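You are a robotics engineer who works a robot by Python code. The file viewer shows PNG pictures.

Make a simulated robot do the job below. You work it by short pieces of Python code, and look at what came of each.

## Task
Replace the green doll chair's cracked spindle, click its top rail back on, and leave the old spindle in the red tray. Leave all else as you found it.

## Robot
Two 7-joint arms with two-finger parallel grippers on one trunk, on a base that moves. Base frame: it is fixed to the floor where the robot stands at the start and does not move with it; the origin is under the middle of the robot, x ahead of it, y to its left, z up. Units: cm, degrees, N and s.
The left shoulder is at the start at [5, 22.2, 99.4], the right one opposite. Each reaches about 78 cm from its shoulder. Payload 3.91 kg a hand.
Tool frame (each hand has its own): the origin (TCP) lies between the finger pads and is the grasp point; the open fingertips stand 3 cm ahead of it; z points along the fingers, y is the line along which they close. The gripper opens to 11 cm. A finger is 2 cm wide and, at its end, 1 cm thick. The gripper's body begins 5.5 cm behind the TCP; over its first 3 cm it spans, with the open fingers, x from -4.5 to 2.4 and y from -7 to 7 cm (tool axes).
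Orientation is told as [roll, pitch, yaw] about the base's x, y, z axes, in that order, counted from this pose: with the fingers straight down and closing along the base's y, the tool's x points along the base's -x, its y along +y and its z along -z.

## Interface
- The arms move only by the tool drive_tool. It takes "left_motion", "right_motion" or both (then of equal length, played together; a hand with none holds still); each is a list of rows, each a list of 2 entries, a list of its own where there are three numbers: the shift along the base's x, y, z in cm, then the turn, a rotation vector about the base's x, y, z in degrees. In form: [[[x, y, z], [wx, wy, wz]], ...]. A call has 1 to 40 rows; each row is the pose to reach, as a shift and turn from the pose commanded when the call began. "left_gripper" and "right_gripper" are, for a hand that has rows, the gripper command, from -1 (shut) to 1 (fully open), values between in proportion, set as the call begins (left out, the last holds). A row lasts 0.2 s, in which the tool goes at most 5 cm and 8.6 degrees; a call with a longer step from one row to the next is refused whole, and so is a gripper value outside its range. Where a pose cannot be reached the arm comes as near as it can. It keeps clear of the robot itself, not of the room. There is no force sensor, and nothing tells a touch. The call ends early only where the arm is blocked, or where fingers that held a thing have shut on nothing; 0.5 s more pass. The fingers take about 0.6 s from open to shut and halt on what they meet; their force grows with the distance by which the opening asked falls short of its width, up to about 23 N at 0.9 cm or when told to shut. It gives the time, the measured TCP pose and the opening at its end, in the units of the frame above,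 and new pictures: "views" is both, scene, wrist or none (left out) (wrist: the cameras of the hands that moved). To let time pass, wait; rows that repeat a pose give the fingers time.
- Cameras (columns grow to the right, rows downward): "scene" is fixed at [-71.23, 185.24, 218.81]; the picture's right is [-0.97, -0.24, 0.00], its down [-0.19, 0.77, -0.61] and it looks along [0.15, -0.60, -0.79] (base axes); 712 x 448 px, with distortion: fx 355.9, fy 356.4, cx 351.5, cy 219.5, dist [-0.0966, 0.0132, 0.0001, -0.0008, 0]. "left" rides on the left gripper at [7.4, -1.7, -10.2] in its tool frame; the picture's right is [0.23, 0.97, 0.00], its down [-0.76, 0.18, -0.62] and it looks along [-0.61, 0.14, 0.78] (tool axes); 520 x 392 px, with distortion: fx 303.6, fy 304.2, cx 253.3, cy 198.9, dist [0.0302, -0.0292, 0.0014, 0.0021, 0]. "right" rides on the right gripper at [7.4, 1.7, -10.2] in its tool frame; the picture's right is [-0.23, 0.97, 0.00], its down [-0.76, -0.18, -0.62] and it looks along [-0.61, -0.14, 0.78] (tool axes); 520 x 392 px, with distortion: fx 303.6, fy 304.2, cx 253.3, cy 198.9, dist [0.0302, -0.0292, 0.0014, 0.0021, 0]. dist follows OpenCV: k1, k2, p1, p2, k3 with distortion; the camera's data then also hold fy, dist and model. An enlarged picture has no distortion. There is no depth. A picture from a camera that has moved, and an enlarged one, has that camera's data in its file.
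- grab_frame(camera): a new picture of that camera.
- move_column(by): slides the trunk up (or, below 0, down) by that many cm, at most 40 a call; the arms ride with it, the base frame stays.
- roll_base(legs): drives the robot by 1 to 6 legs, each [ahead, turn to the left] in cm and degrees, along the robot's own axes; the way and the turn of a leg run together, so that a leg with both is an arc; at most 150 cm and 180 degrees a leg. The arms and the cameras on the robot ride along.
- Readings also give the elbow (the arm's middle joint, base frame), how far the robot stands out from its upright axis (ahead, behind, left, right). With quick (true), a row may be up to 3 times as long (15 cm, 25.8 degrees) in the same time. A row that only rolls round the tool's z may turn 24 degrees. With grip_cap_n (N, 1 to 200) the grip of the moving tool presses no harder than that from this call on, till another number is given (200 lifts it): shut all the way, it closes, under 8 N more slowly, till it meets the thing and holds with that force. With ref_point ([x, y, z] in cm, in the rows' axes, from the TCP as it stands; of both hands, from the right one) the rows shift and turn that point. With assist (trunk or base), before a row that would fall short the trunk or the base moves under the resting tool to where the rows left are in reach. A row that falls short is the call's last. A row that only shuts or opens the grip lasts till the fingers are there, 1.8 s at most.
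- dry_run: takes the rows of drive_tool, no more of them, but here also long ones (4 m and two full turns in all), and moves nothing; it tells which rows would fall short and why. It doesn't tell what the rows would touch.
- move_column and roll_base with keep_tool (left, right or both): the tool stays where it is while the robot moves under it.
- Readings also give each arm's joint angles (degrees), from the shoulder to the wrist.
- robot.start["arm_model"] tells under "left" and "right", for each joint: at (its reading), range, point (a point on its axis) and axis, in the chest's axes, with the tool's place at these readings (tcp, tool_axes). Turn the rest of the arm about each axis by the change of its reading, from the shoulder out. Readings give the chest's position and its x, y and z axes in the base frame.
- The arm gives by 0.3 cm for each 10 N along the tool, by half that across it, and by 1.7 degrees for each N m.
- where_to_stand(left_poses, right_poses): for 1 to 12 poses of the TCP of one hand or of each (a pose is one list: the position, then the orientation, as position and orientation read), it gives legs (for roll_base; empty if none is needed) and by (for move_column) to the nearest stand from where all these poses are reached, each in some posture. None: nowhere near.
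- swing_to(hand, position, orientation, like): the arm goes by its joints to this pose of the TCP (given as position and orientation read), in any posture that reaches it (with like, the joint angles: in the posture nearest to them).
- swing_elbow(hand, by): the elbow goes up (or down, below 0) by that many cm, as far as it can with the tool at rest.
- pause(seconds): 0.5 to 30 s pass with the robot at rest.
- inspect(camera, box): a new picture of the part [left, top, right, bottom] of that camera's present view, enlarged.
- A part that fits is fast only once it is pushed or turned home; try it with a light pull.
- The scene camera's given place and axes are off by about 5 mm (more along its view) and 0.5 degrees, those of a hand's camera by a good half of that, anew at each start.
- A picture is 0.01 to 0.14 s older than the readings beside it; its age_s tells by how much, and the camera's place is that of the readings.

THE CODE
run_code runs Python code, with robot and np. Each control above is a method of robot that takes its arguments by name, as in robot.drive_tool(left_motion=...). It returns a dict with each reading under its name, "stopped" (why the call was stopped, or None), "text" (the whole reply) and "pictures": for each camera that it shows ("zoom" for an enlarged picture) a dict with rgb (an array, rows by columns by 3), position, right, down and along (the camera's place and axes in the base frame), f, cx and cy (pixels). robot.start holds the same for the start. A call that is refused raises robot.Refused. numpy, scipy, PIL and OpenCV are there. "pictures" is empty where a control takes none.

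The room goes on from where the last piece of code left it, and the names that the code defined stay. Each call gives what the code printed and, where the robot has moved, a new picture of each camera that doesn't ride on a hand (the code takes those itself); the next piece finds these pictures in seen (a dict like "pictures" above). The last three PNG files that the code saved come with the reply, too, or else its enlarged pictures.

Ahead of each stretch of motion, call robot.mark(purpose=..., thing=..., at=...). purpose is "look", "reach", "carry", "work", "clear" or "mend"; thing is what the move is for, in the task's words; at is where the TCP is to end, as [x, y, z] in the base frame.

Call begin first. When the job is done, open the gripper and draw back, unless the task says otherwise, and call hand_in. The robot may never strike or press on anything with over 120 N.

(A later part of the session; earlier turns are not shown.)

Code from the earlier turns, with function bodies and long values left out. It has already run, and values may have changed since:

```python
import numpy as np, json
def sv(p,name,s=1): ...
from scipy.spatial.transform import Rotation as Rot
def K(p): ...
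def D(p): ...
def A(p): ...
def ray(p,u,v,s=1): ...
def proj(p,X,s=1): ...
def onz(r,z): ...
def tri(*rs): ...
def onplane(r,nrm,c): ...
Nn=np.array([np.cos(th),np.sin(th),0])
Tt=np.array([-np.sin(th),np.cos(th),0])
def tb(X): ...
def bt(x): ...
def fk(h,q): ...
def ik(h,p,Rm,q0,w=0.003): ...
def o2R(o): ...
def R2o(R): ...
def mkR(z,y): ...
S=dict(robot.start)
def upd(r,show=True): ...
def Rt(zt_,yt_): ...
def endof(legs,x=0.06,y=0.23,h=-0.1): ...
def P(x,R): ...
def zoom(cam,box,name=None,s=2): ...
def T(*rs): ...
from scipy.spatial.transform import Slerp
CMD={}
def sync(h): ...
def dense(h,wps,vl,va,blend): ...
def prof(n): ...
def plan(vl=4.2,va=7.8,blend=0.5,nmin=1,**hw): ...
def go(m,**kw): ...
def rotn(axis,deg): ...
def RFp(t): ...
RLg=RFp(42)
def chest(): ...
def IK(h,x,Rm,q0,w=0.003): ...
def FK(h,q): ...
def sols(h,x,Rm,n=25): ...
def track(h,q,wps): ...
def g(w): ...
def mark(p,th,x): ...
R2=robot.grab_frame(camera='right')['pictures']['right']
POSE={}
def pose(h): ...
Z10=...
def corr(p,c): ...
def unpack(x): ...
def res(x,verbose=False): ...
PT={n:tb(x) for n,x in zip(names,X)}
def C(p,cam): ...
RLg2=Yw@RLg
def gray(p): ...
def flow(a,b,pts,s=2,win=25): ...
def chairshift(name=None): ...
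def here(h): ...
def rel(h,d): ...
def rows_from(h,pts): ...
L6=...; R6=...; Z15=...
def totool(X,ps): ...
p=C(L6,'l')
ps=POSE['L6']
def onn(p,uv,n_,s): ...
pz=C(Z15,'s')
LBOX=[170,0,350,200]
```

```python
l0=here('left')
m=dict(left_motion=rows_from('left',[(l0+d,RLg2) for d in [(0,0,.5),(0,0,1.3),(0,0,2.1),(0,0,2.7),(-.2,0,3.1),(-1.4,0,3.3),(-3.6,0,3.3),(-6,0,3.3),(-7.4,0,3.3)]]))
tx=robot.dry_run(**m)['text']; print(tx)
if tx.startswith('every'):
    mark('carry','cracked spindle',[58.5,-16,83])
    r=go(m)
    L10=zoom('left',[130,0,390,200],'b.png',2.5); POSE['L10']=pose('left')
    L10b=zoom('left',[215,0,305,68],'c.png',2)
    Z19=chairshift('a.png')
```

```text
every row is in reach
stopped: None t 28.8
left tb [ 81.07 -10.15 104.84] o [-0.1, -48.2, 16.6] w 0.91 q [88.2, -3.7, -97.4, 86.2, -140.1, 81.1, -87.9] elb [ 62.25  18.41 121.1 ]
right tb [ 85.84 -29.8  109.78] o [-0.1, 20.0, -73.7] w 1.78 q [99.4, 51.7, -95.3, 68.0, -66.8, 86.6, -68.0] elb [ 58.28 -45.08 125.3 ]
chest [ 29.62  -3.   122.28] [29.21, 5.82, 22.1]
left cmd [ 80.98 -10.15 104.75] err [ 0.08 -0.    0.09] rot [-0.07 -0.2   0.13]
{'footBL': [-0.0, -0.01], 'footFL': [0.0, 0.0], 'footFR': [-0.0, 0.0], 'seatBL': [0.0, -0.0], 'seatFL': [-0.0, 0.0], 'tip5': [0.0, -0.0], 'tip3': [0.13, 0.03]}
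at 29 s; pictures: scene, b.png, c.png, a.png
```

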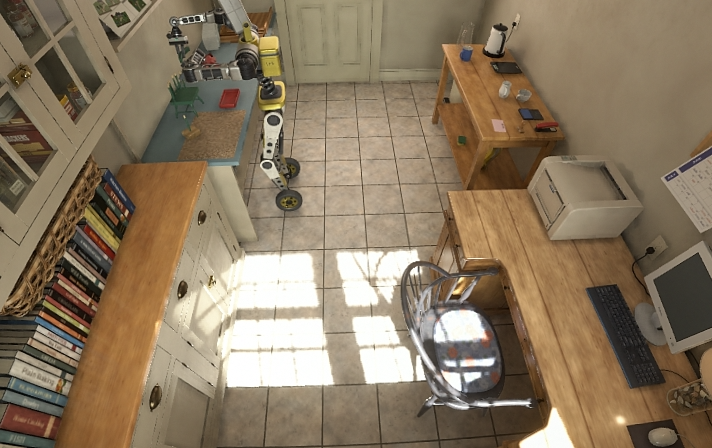

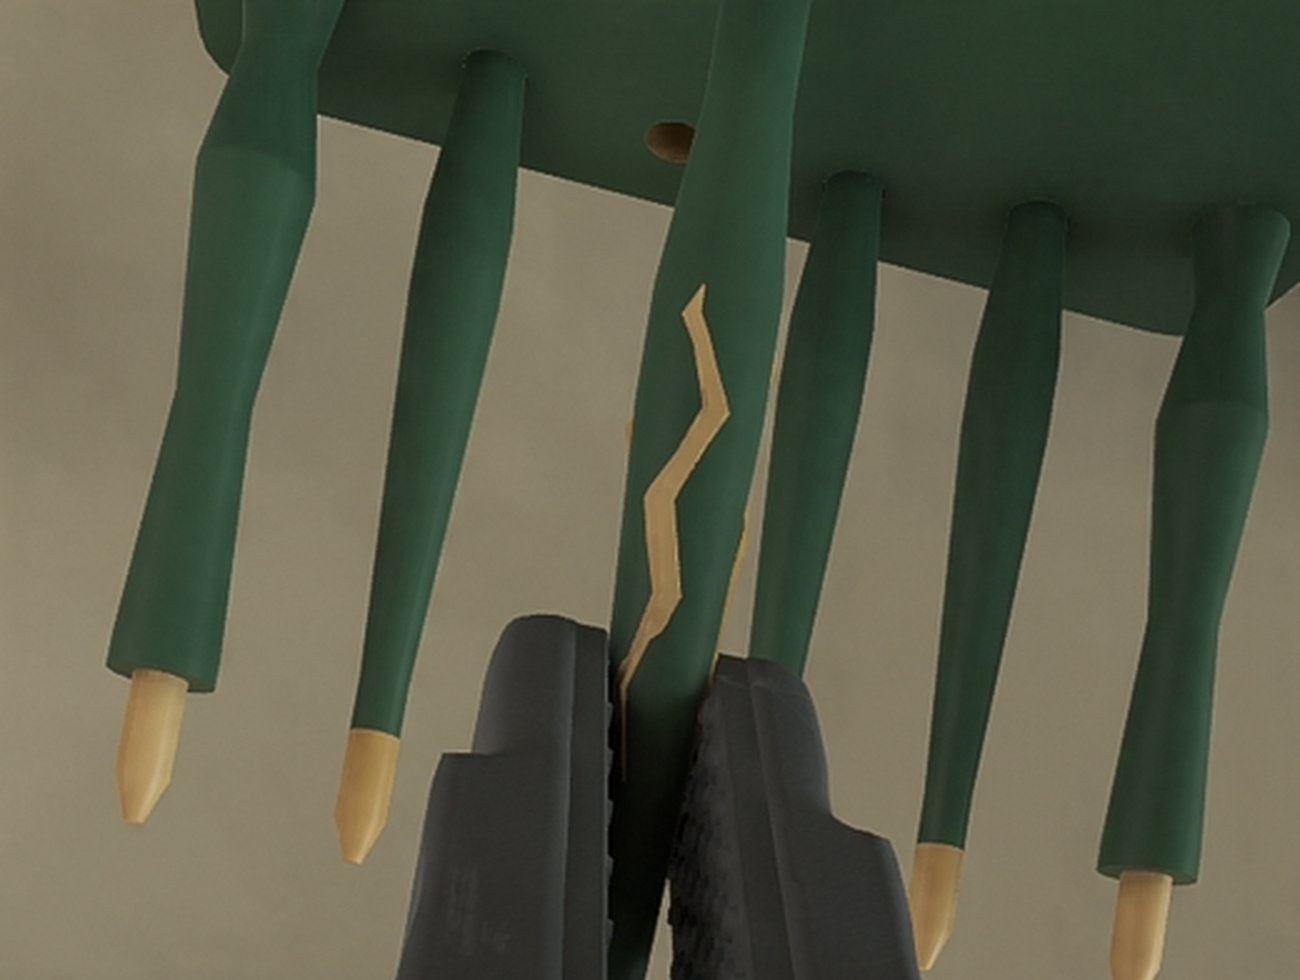

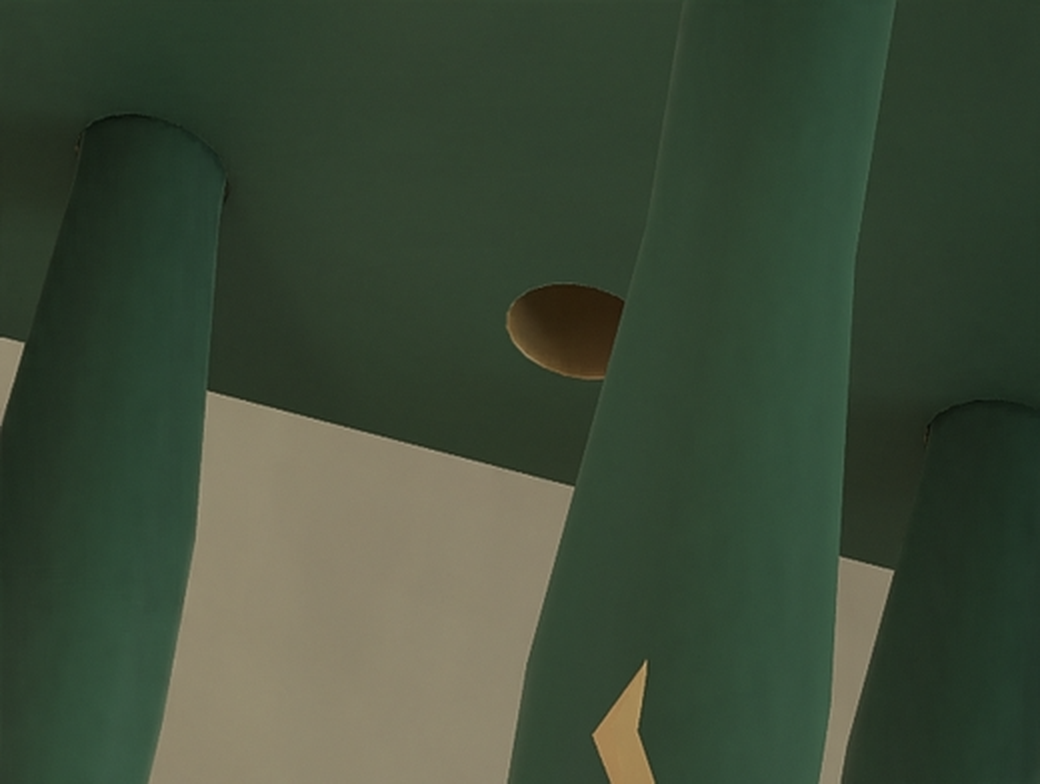

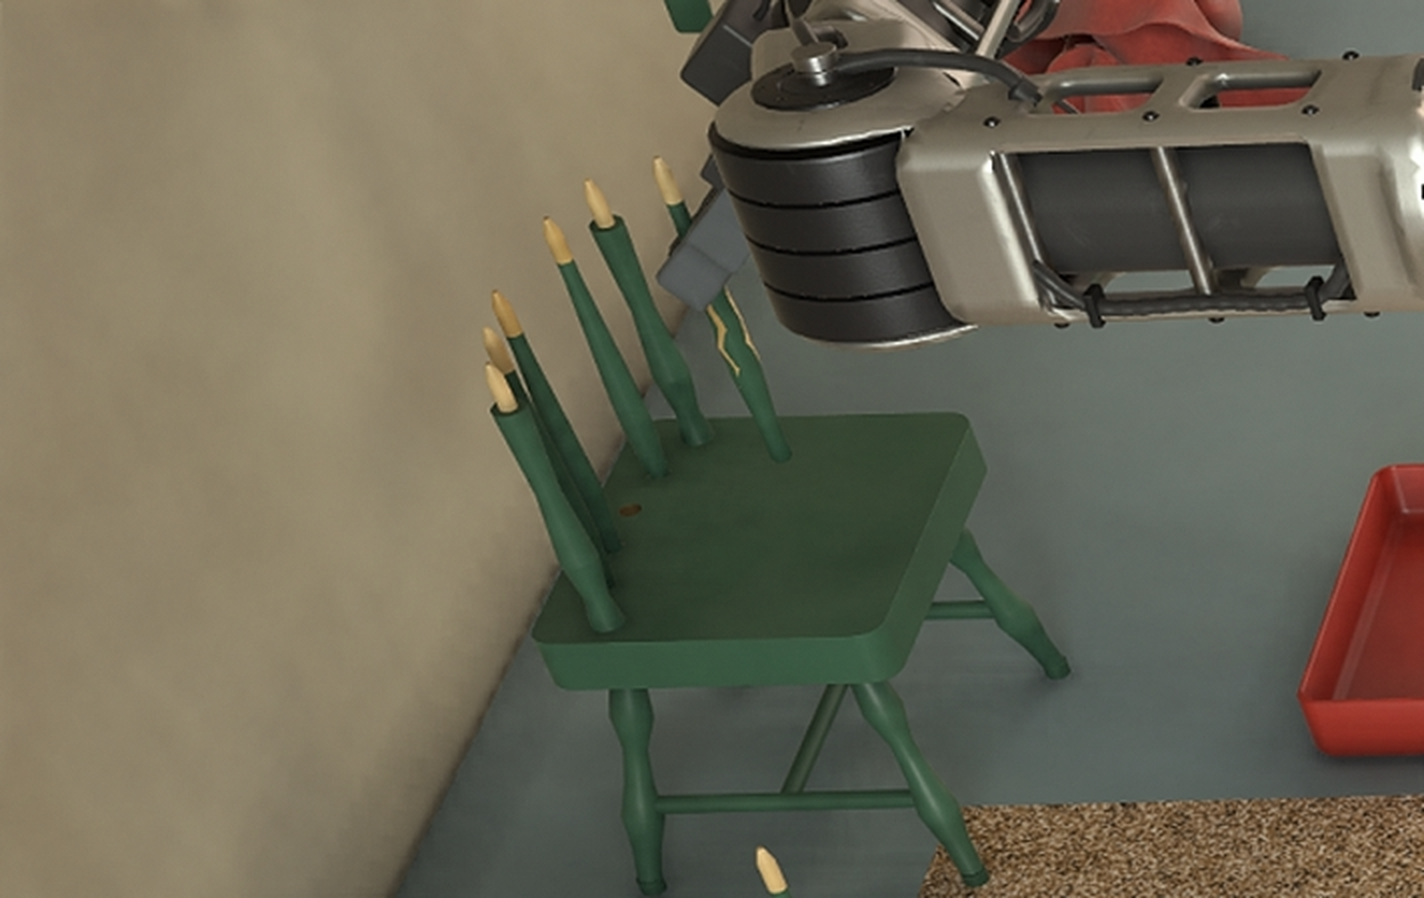

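```python
BOXS=[166,68,196,98]
ZS0=zoom('scene',BOXS,'a.png',2)
pz=C(Z19,'s')
top=tb(onplane(ray(pz,657,157,2),Tt,-10.15)); bot=tb(onplane(ray(pz,783,457,2),Tt,-10.15)); print(top,bot,tb(onplane(ray(pz,630,511,2),Tt,-10.15)))
p=C(Z10,'s'); p2=C(R2,'r'); p6=C(R6,'r')
print(T(ray(p,1085,496,2),ray(p6,204,287,2)),T(ray(p,1246,493,2),ray(p6,66,317,2),ray(p2,129,563,2)),T(ray(p,1198,661,2),ray(p2,26,340,2)),T(ray(p,1026,663,2),ray(p2,160,307,2)))
print('floor',tb(onplane(ray(p,1160,529,2),Tt,-26)))
```

```text
[ 82.4  -10.15 108.  ] [ 82.43 -10.15  94.63] [ 89.8  -10.15  92.35]
(array([ 63.64, -27.65,  82.89]), [0.01, 0.01]) (array([ 53.24, -27.51,  82.75]), [0.05, 0.12, 0.16]) (array([53.49, -8.92, 82.69]), [0.04, 0.04]) (array([64.16, -8.84, 82.84]), [0.22, 0.22])
floor [ 58.94 -26.    81.36]
at 29 s; pictures: a.png
```

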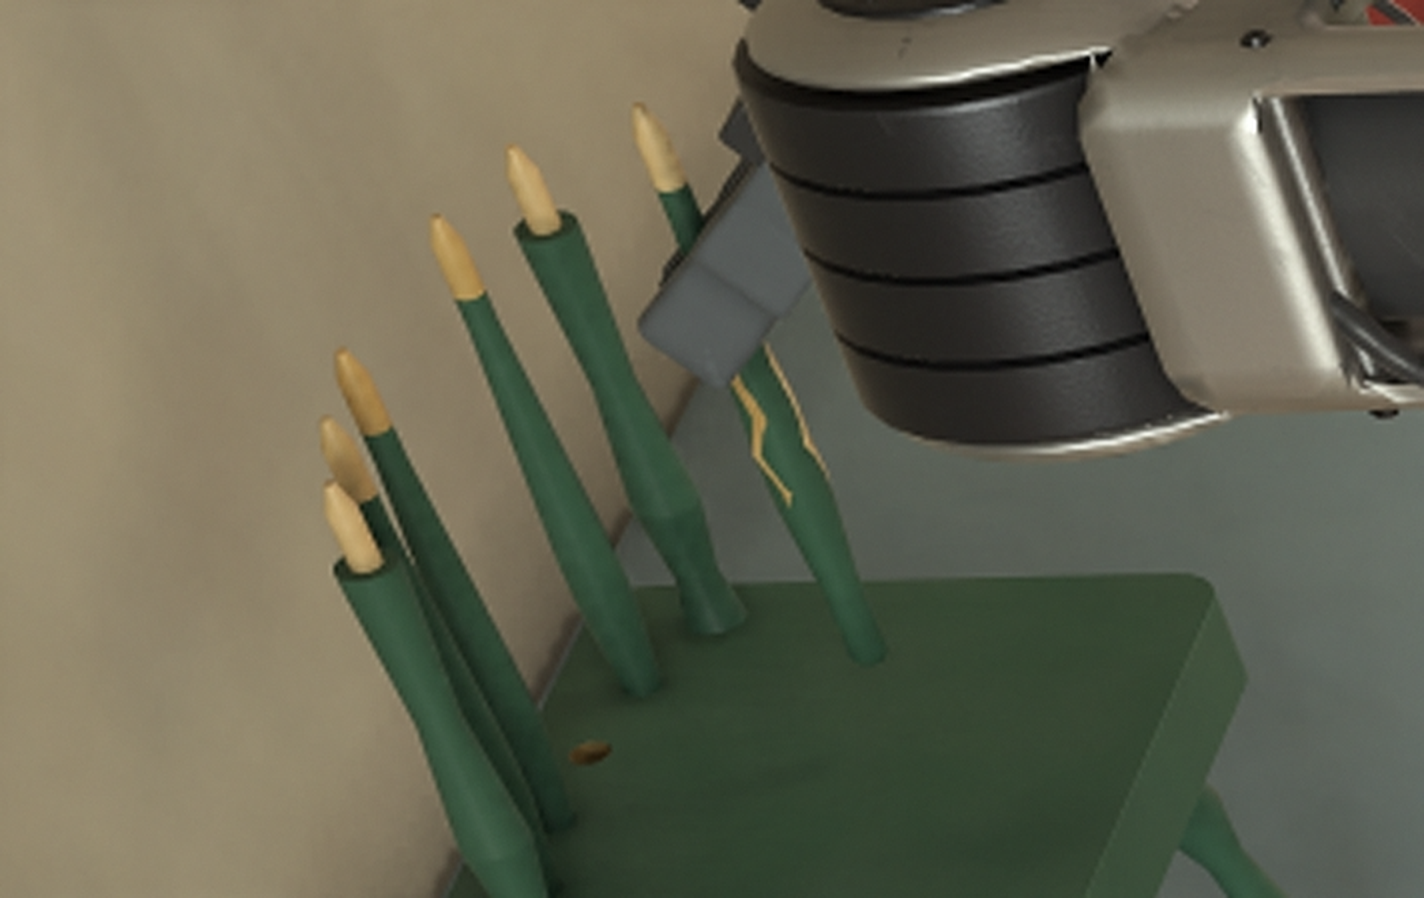

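```python
botT=RLg.T@bt([1.35,0,-10.2]); topT=RLg.T@bt([1.35,0,3.2])
RLt=Rt([0,-np.cos(np.radians(55.5)),-np.sin(np.radians(55.5))],[-1,0,0])
tcp=np.array([58.6,-24.7,81.0])-tb(RLt@botT)
print(tcp,'top',tcp+tb(RLt@topT),'finger',tcp+tb(RLt@[-1,0,3]),'body',tcp+tb(RLt@[-4.5,0,-5.5]))
sl=Slerp([0,1],Rot.from_matrix([RLg2,RLt]))
m=plan(blend=1.2,left=[([70,-11.5,103],sl(0.25).as_matrix()),([60,-14.3,90],sl(0.88).as_matrix()),(tcp+[0,0,2],RLt),(tcp,RLt)])
def trace(h,m,pts):
    for a,b in m[h+'_motion']:
        Rm=Rot.from_rotvec(np.radians(b)).as_matrix()@CMD[h][1]; print(*[tb(CMD[h][0]+a+Rm@np.array(q,float)).round(1) for q in pts])
trace('left',m,[[0,0,0],botT,[0,0,-19],[7.4,-1.7,-10.2]])
print(robot.dry_run(**m)['text'])
```

```text
[ 58.6  -14.76  83.67] top [ 58.6  -11.41  82.75] finger [ 58.6  -15.64  80.63] body [58.6  -7.94 85.65]
[ 80.4 -10.2 104.7] [ 81.6 -10.4  94.4] [ 66.5 -10.2 117.6] [ 67.9 -12.  106.2]
[ 78.7 -10.4 104.4] [ 79.4 -11.   94.1] [ 65.3 -10.5 117.9] [ 66.4 -12.8 106.6]
[ 75.8 -10.8 103.9] [ 75.9 -12.   93.7] [ 63.5 -10.9 118.4] [ 63.9 -14.  107.2]
[ 73.1 -11.1 103.3] [ 72.6 -13.2  93.2] [ 61.9 -11.1 118.7] [ 61.8 -15.  107.7]
[ 70.9 -11.5 102.5] [ 69.8 -14.3  92.7] [ 60.8 -11.2 118.7] [ 60.3 -15.9 108. ]
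[ 69.2 -11.8 101.5] [ 67.7 -15.4  92. ] [ 60.3 -11.1 118.3] [ 59.4 -16.6 108.1]
[ 67.9 -12.1 100.2] [ 66.1 -16.6  91.1] [ 60.2 -10.9 117.6] [ 59.1 -17.2 107.9]
[ 66.8 -12.4  98.9] [ 64.7 -17.7  90.3] [ 60.3 -10.5 116.6] [ 59.1 -17.6 107.5]
[ 65.8 -12.7  97.5] [ 63.5 -18.8  89.5] [ 60.4 -10.  115.5] [ 59.1 -17.8 107.1]
[ 64.7 -13.   96.1] [ 62.5 -19.8  88.8] [ 60.4  -9.3 114.3] [ 59.2 -17.9 106.5]
[ 63.7 -13.3  94.8] [ 61.5 -20.8  88.1] [ 60.4  -8.6 112.9] [ 59.4 -17.8 105.9]
[ 62.6 -13.6  93.4] [ 60.7 -21.7  87.5] [ 60.2  -7.8 111.4] [ 59.5 -17.6 105.1]
[ 61.6 -13.9  92. ] [ 59.9 -22.6  86.8] [ 60.   -7.  109.6] [ 59.7 -17.2 104.1]
[ 60.6 -14.1  90.4] [ 59.3 -23.3  86. ] [ 59.6  -6.1 107.6] [ 59.9 -16.7 102.8]
[ 59.7 -14.4  88.4] [ 58.9 -24.   84.7] [ 59.3  -5.3 105. ] [ 60.  -16.1 101. ]
[ 59.1 -14.6  85.9] [ 58.7 -24.4  82.8] [ 58.9  -4.5 102. ] [ 60.2 -15.5  98.5]
[ 58.7 -14.7  84.2] [ 58.6 -24.6  81.5] [ 58.7  -4.1 100. ] [ 60.3 -15.2  96.9]
[ 58.6 -14.8  83.7] [ 58.6 -24.7  81. ] [58.6 -4.  99.3] [ 60.3 -15.1  96.3]
every row is in reach
at 29 s; pictures: scene
```

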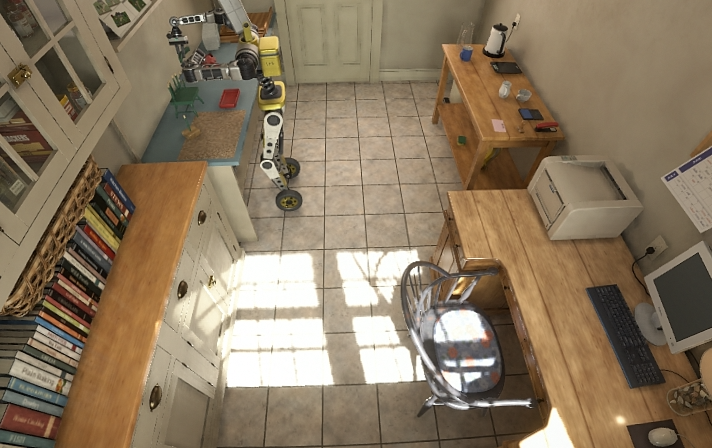

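```python
mark('carry','cracked spindle',tcp)
r=go(m)
L11=robot.grab_frame(camera='left')['pictures']['left']; sv(L11,'b.png',2)
Z20=zoom('scene',[195,65,275,125],'a.png')
```

```text
stopped: None t 32.7
left tb [ 58.75 -14.74  83.67] o [-0.3, 34.5, 106.6] w 0.91 q [33.9, 8.1, -77.2, 96.4, -134.8, 62.8, -18.7] elb [49.44 23.17 97.99]
right tb [ 85.84 -29.8  109.78] o [-0.1, 20.0, -73.7] w 1.78 q [99.3, 51.7, -95.3, 68.1, -66.8, 86.6, -68.0] elb [ 58.28 -45.08 125.3 ]
chest [ 29.62  -3.   122.3 ] [29.21, 5.82, 22.1]
left cmd [ 58.6  -14.76  83.67] err [0.15 0.02 0.  ] rot [-0.   -0.25 -0.03]
at 33 s; pictures: scene, b.png, a.png
```

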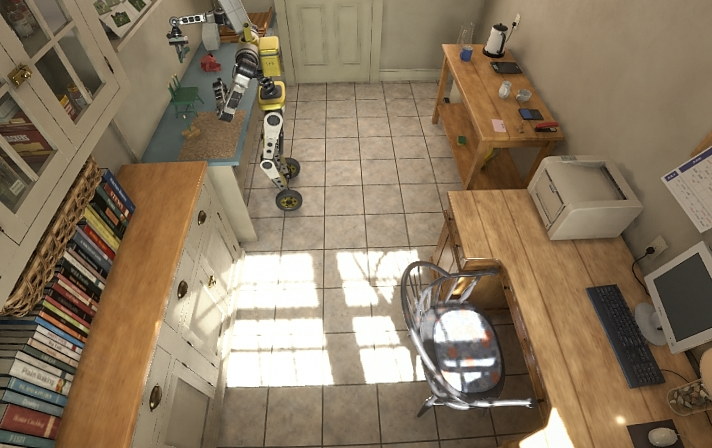

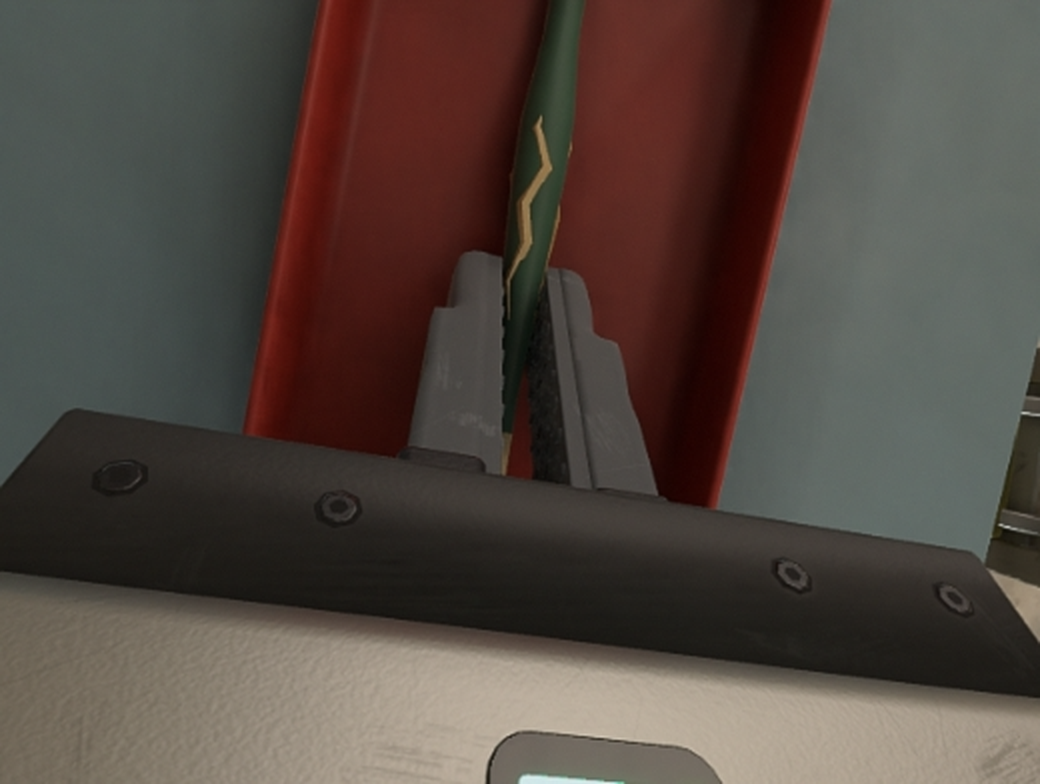

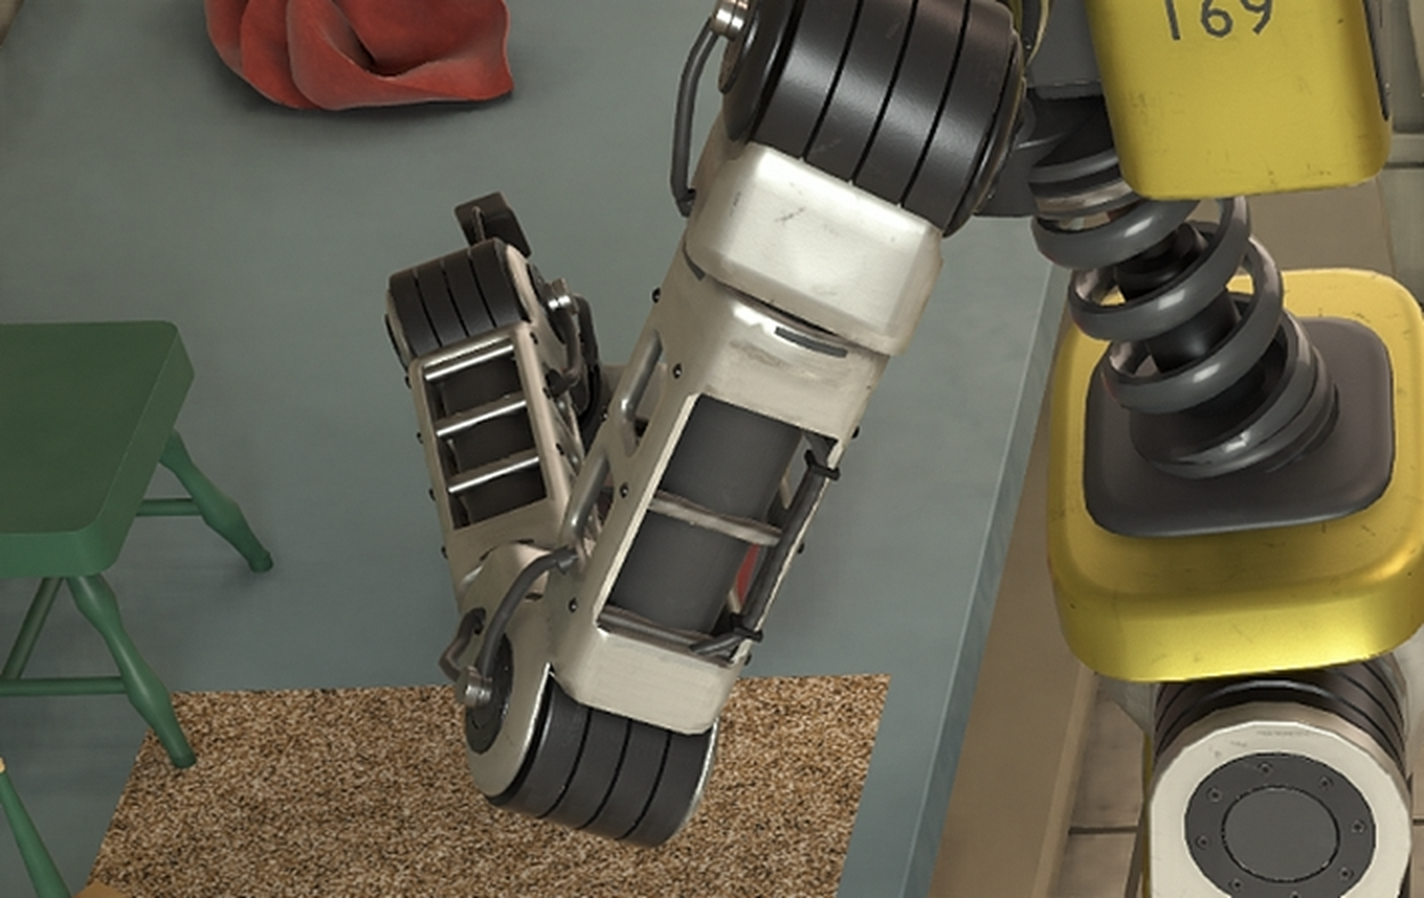

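```python
mark('clear','cracked spindle',tcp+[0,2,8])
r=go(plan(left=[rel('left',[0,0,0])]),left_gripper=g(3.4))
L12=robot.grab_frame(camera='left')['pictures']['left']; sv(L12,'b.png',2)
SP=np.array([76.64,17.6,94.5])
for yaw in (30,15,0,-15,-30):
    Ry=rotn([0,0,1],yaw); Rs=Ry@RLg; fw=tb(Ry@Nn)
    gp=SP-1.35*fw-[0,0,4.9]; pre=gp-4*fw+[0,0,0.8]
    sl=Slerp([0,1],Rot.from_matrix([RLt,Rs]))
    w1=[(tcp+[0,1.5,6],RLt),([63,2,94],sl(0.55).as_matrix()),(pre-3*fw+[0,0,0.8],sl(0.95).as_matrix()),(pre,Rs)]
    print(yaw,robot.dry_run(**plan(blend=1.2,left=w1))['text'][:150])
    print('    ',robot.dry_run(**plan(vl=4.8,va=8.5,left=w1+[(gp,Rs),(gp+[0,0,6],Rs),([78,4,104],RLg2),([81,-10.15,103],RLg2),([88.4,-10.15,101.5],RLg2)]))['text'][:150])
```

```text
stopped: None t 33.3
left tb [ 58.73 -14.71  83.71] o [0.3, 34.4, 106.8] w 3.39 q [34.1, 8.1, -77.0, 96.3, -134.1, 63.1, -18.7] elb [49.27 23.46 98.24]
right tb [ 85.84 -29.8  109.79] o [-0.1, 20.0, -73.7] w 1.78 q [99.3, 51.7, -95.3, 68.1, -66.8, 86.6, -68.0] elb [ 58.28 -45.08 125.3 ]
chest [ 29.62  -3.   122.3 ] [29.21, 5.82, 22.1]
left cmd [ 58.6  -14.76  83.67] err [0.13 0.05 0.04] rot [ 0.1   0.25 -0.17]
30 every row is in reach
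     every row is in reach
15 every row is in reach
     every row is in reach
0 left hand would fall short: row 17, 18, 19 (row 17: joint 3, 5 at its end (1 is at the shoulder); short by 1.0 cm and 3.0 degrees; another posture of 
     left hand would fall short: row 16, 17, 18 (row 16: joint 3, 5 at its end (1 is at the shoulder); short by 2.0 cm and 6.0 degrees; another posture of 
-15 every row is in reach
     every row is in reach
-30 every row is in reach
     every row is in reach
at 33 s; pictures: scene, b.png
```

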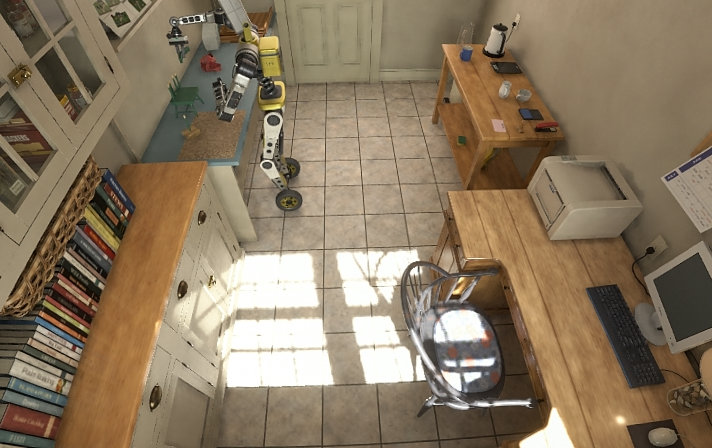

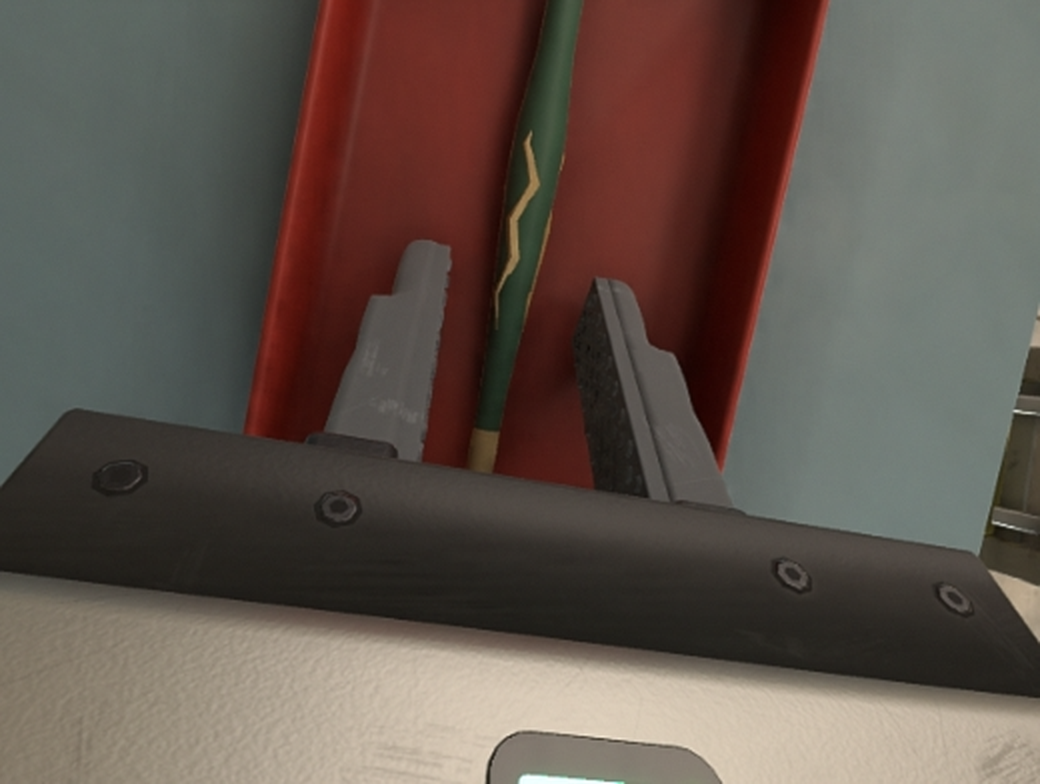

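```python
yaw=25
Ry=rotn([0,0,1],yaw); Rs=Ry@RLg; fw=tb(Ry@Nn); lf=tb(Ry@Tt)
gp=SP-1.35*fw-[0,0,4.9]; pre=gp-3.5*fw
sl=Slerp([0,1],Rot.from_matrix([RLt,Rs]))
m=plan(blend=1.2,left=[(tcp+[0,0.5,6.5],RLt),([62,2,93],sl(0.55).as_matrix()),(pre-3*fw+[0,0,0.8],sl(0.95).as_matrix()),(pre,Rs)])
trace('left',m,[[0,0,0],[-1,0,3],[-4.5,0,-5.5],[7.4,-1.7,-10.2]])
tx=robot.dry_run(**m)['text']; print(tx)
if tx.startswith('every'):
    mark('reach','new spindle',gp)
    r=go(m)
    L13=zoom('left',[100,0,420,250],'b.png',2.5); POSE['L13']=pose('left')
    Z21=zoom('scene',[170,82,250,146],'a.png')
```

```text
[ 58.6 -14.6  84.3] [ 58.6 -15.5  81.3] [58.6 -7.8 86.3] [ 60.3 -15.   96.9]
[ 58.7 -14.2  86.2] [ 58.7 -15.   83.1] [58.7 -7.4 88.3] [ 60.2 -14.7  98.8]
[ 58.9 -13.1  88.7] [ 58.9 -13.9  85.6] [59.1 -6.4 91. ] [ 60.1 -14.2 101.3]
[ 59.2 -11.6  90.1] [ 59.3 -12.1  87. ] [59.6 -5.1 92.9] [ 59.8 -13.5 102.7]
[59.6 -9.6 90.9] [59.9 -9.9 87.7] [60.2 -3.4 94.2] [ 59.4 -12.6 103.2]
[60.  -7.5 91.3] [60.5 -7.6 88.2] [60.8 -1.7 95.2] [ 58.9 -11.5 103.4]
[60.5 -5.4 91.7] [61.1 -5.2 88.6] [61.4  0.  96.2] [ 58.4 -10.4 103.2]
[60.9 -3.3 92.1] [61.8 -2.8 89.1] [61.9  1.7 97.1] [ 57.8  -9.1 102.9]
[61.4 -1.1 92.4] [62.5 -0.5 89.5] [62.4  3.2 97.9] [ 57.3  -7.7 102.5]
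[62.1  1.  92.6] [63.4  1.9 89.8] [63.   4.8 98.5] [ 57.   -6.1 101.8]
[63.   3.2 92.5] [64.5  4.2 89.9] [63.8  6.4 98.8] [ 56.9  -4.4 100.7]
[64.1  5.4 92.2] [65.9  6.5 89.8] [64.8  7.9 98.8] [57.1 -2.4 99.3]
[65.5  7.6 91.8] [67.4  8.8 89.6] [65.8  9.5 98.6] [57.5 -0.3 97.7]
[66.9  9.8 91.3] [69.  11.1 89.4] [66.9 11.  98.3] [58.   2.  96.1]
[68.5 11.9 90.8] [70.8 13.2 89.1] [68.2 12.5 97.9] [58.9  4.3 94.3]
[70.4 14.  90.2] [72.9 15.2 88.7] [69.8 14.  97.2] [60.2  6.8 92.4]
[71.8 15.2 89.7] [74.4 16.4 88.4] [70.9 14.8 96.8] [61.2  8.2 91.3]
[72.2 15.6 89.6] [74.9 16.8 88.3] [71.3 15.1 96.6] [61.6  8.7 90.9]
every row is in reach
stopped: None t 37.3
left tb [72.3  15.55 89.68] o [-0.1, -48.1, 41.8] w 3.39 q [74.3, 31.3, -115.1, 114.9, -161.8, 89.9, -58.5] elb [ 56.48  35.72 114.61]
right tb [ 85.84 -29.8  109.79] o [-0.1, 20.0, -73.7] w 1.78 q [99.5, 51.7, -95.3, 68.0, -66.8, 86.7, -68.0] elb [ 58.31 -44.92 125.32]
chest [ 29.71  -3.15 122.49] [29.21, 5.82, 22.1]
left cmd [72.24 15.55 89.6 ] err [ 0.06 -0.    0.08] rot [-0.02 -0.12 -0.07]
at 37 s; pictures: scene, b.png, a.png
```

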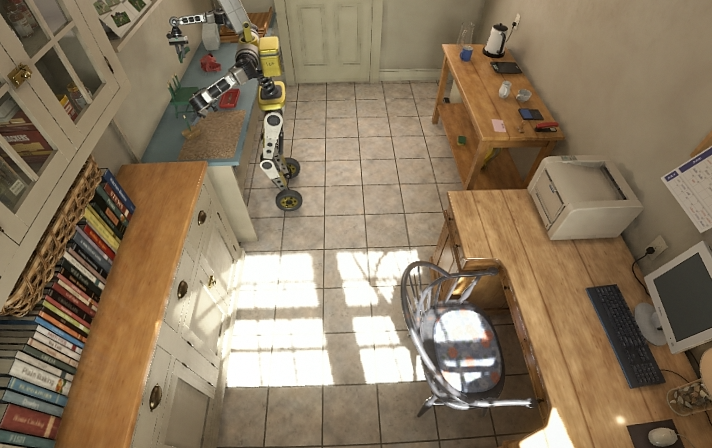

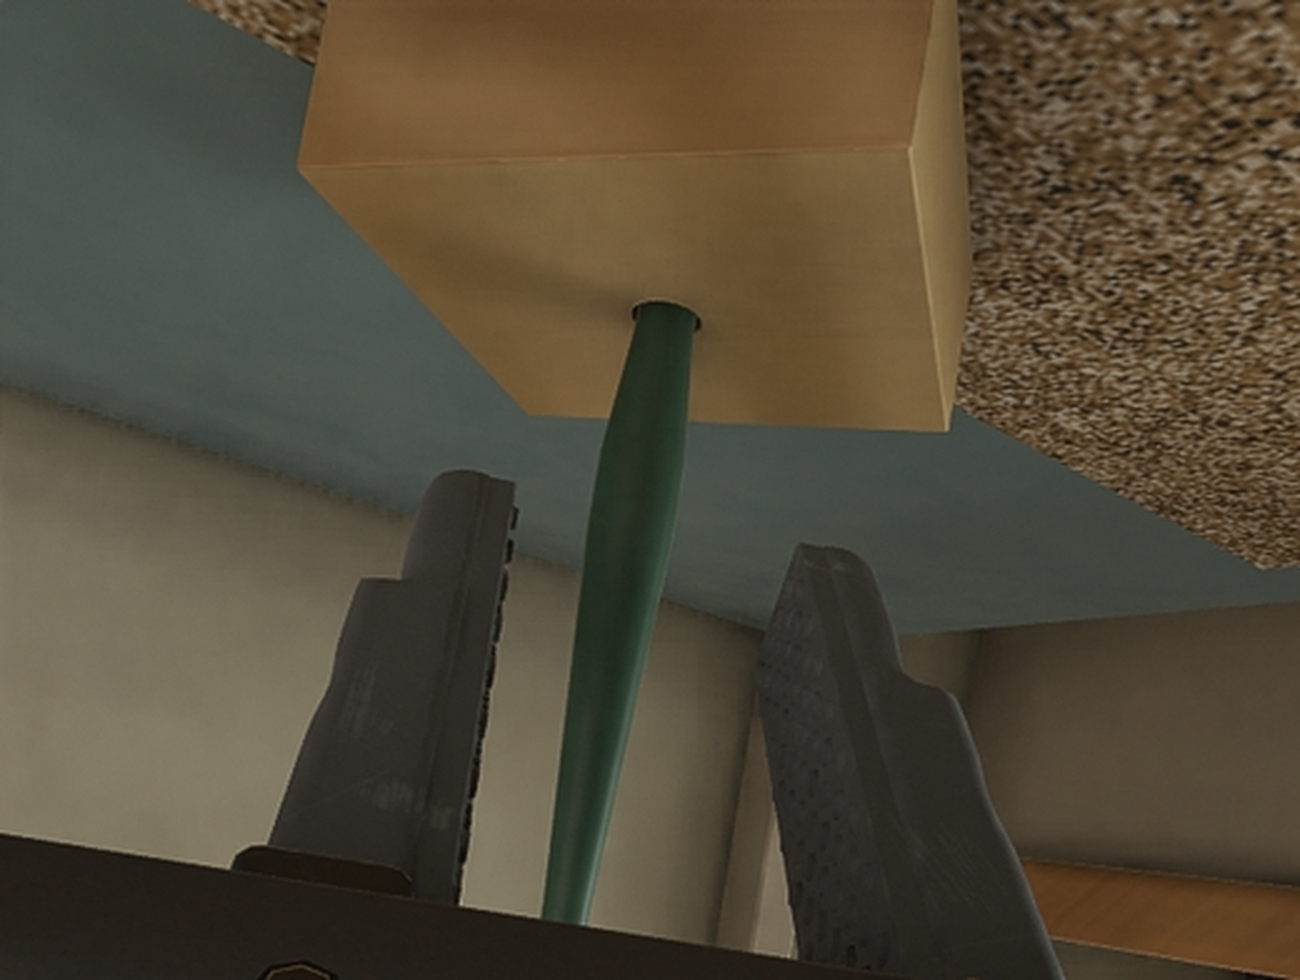

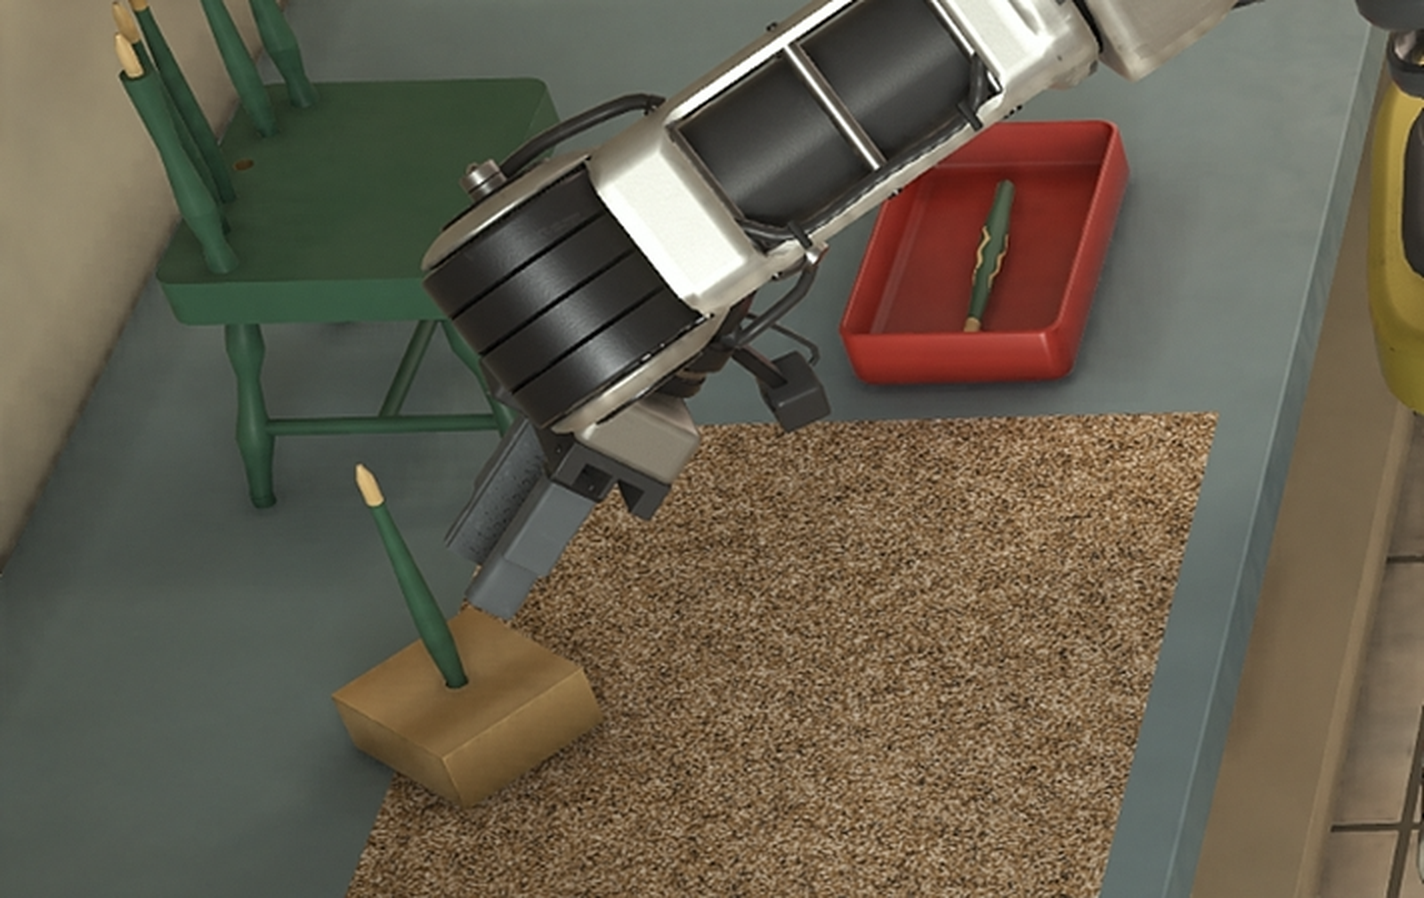

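```python
p=C(L13,'l'); ps=POSE['L13']; fwb=bt(fw)
ys=[]
for a,b in [((632,311),(702,325)),((602,447),(685,462)),((573,650),(648,665)),((542,912),(588,919))]:
    A_,B_=[onplane(ray(p,*uv,2.5),fwb,SP@fw) for uv in (a,b)]; tt=totool((A_+B_)/2,ps); ys.append(tt[1]); print(tb((A_+B_)/2),np.linalg.norm(A_-B_).round(2),tt)
dy=np.mean(ys[1:])+0.14
tgt=tb(ps[0])+dy*lf; tgt=tgt+fw*((gp-tgt)@fw); tgt[2]=gp[2]-0.05
print(dy,tgt,gp)
m=plan(vl=1.8,left=[(tgt,Rs)]); tx=robot.dry_run(**m)['text']; print(tx)
if abs(dy)<0.5 and tx.startswith('every'):
    r=go(m)
    L14=zoom('left',LBOX,'b.png',2.5); POSE['L14']=pose('left')
    Z22=zoom('scene',[170,108,215,146],'a.png')
```

```text
[76.71 17.44 83.16] 1.09 [ 1.65 -0.14  7.93]
[76.71 17.44 85.31] 1.28 [ 0.05 -0.14  6.49]
[76.7  17.47 88.44] 1.15 [-2.29 -0.11  4.4 ]
[76.71 17.45 92.33] 0.69 [-5.18 -0.14  1.81]
0.011099715070522459 [75.42 17.02 89.55] [75.42 17.03 89.6 ]
every row is in reach
stopped: None t 38.3
left tb [75.53 17.02 89.67] o [0.0, -48.1, 41.9] w 3.39 q [75.9, 32.4, -114.4, 109.4, -160.2, 83.7, -61.9] elb [ 56.24  36.09 115.2 ]
right tb [ 85.84 -29.81 109.79] o [-0.1, 20.0, -73.7] w 1.78 q [99.5, 51.7, -95.3, 68.0, -66.8, 86.7, -68.0] elb [ 58.31 -44.92 125.32]
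chest [ 29.71  -3.15 122.49] [29.21, 5.82, 22.1]
left cmd [75.42 17.02 89.55] err [ 0.11 -0.    0.12] rot [ 0.04 -0.09  0.1 ]
at 38 s; pictures: scene, b.png, a.png
```

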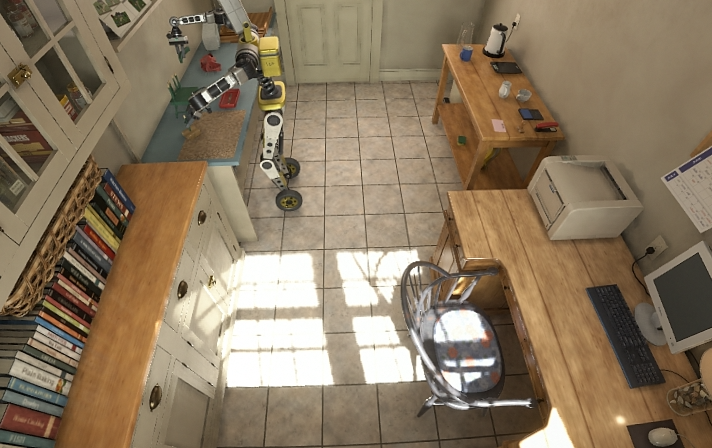

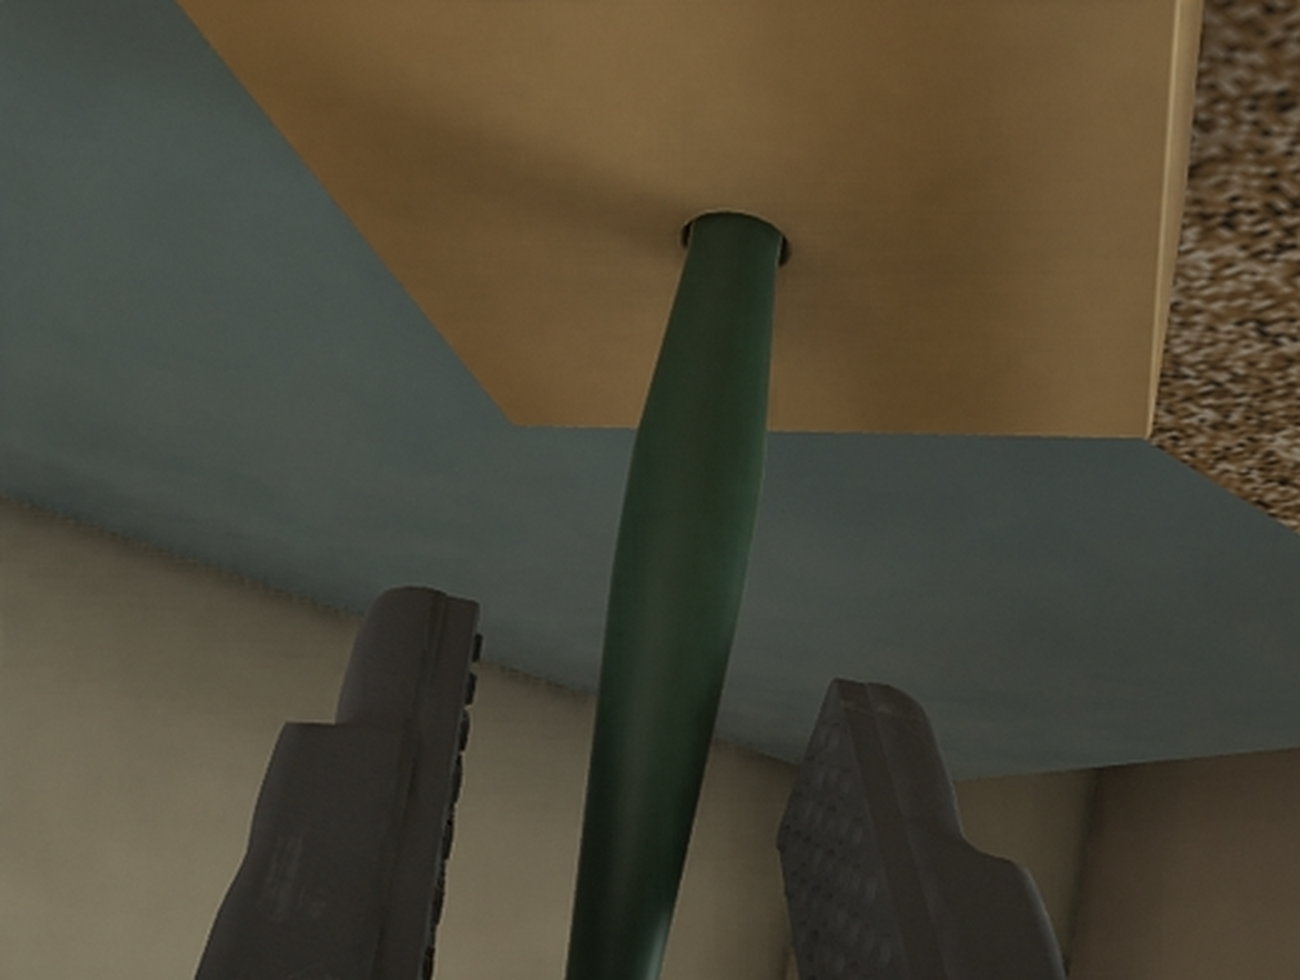

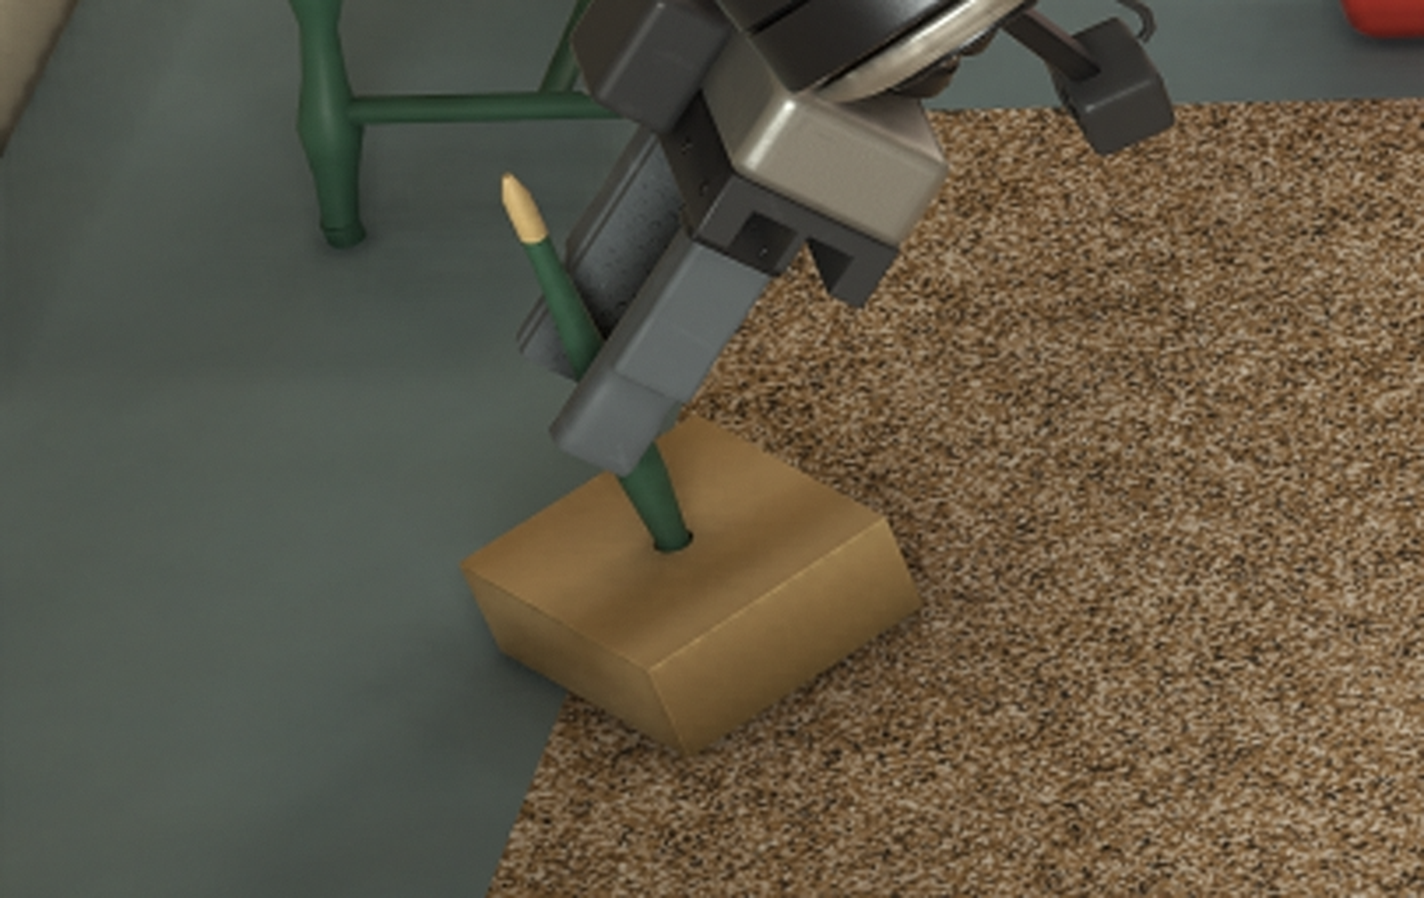

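```python
r=go(plan(left=[rel('left',[0,0,0])]),left_gripper=-1,grip_cap_n=20)
L15=zoom('left',LBOX,'c.png',2.5); POSE['L15']=pose('left')
l0=here('left')
m=plan(blend=0.8,left=[(l0+[0,0,5.5],Rs),([76,12,102],Rs),([79,-2,103.2],rotn([0,0,1],8)@RLg),([83.5,-10.15,102.3],RLg2)])
newbot=RLg.T@bt([1.3,0,-8.55])
trace('left',m,[[0,0,0],newbot])
tx=robot.dry_run(**m)['text']; print(tx)
if tx.startswith('every') and 0.8<S['left_grip_width']<1.4:
    mark('carry','new spindle',[88.4,-10.15,99.1])
    r=go(m)
    L16=zoom('left',LBOX,'b.png',2.5); POSE['L16']=pose('left')
    ZS1=zoom('scene',BOXS,'a.png')
```

```text
stopped: None t 39.5
left tb [75.43 16.96 89.54] o [0.0, -48.1, 41.9] w 1.1 q [75.9, 32.4, -114.4, 109.6, -160.3, 83.8, -61.8] elb [ 56.24  36.09 115.2 ]
right tb [ 85.84 -29.8  109.79] o [-0.1, 20.0, -73.7] w 1.78 q [99.5, 51.7, -95.3, 68.0, -66.8, 86.7, -68.0] elb [ 58.31 -44.92 125.32]
chest [ 29.71  -3.15 122.49] [29.21, 5.82, 22.1]
left cmd [75.42 17.02 89.55] err [ 0.01 -0.05 -0.01] rot [ 0.04 -0.09  0.1 ]
[75.4 17.  90.3] [76.6 17.5 81.8]
[75.5 16.7 92.6] [76.6 17.3 84.1]
[75.6 15.7 96.2] [76.8 16.2 87.6]
[75.8 13.6 99.3] [77.  14.2 90.7]
[ 76.3  10.8 101.4] [77.5 11.3 92.8]
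[ 77.    7.3 102.3] [78.3  7.7 93.8]
[ 77.8   3.5 102.7] [79.1  3.8 94.2]
[ 78.8  -0.3 102.9] [80.1 -0.1 94.4]
[ 80.2  -3.9 102.9] [81.5 -3.8 94.3]
[ 82.   -7.4 102.6] [83.3 -7.3 94. ]
[ 83.1  -9.5 102.4] [84.4 -9.5 93.8]
[ 83.5 -10.2 102.3] [ 84.8 -10.2  93.7]
every row is in reach
stopped: None t 42.4
left tb [ 83.67 -10.17 102.29] o [0.0, -48.1, 16.2] w 1.1 q [87.3, -5.5, -101.1, 78.8, -139.8, 74.4, -89.0] elb [ 62.38  17.35 120.54]
right tb [ 85.84 -29.8  109.79] o [-0.1, 20.0, -73.7] w 1.78 q [99.5, 51.7, -95.3, 68.0, -66.8, 86.7, -68.0] elb [ 58.31 -44.92 125.32]
chest [ 29.71  -3.15 122.49] [29.21, 5.82, 22.1]
left cmd [ 83.5  -10.15 102.3 ] err [ 0.17 -0.02 -0.01] rot [-0.  -0.1 -0.2]
at 42 s; pictures: scene, c.png, b.png, a.png
```

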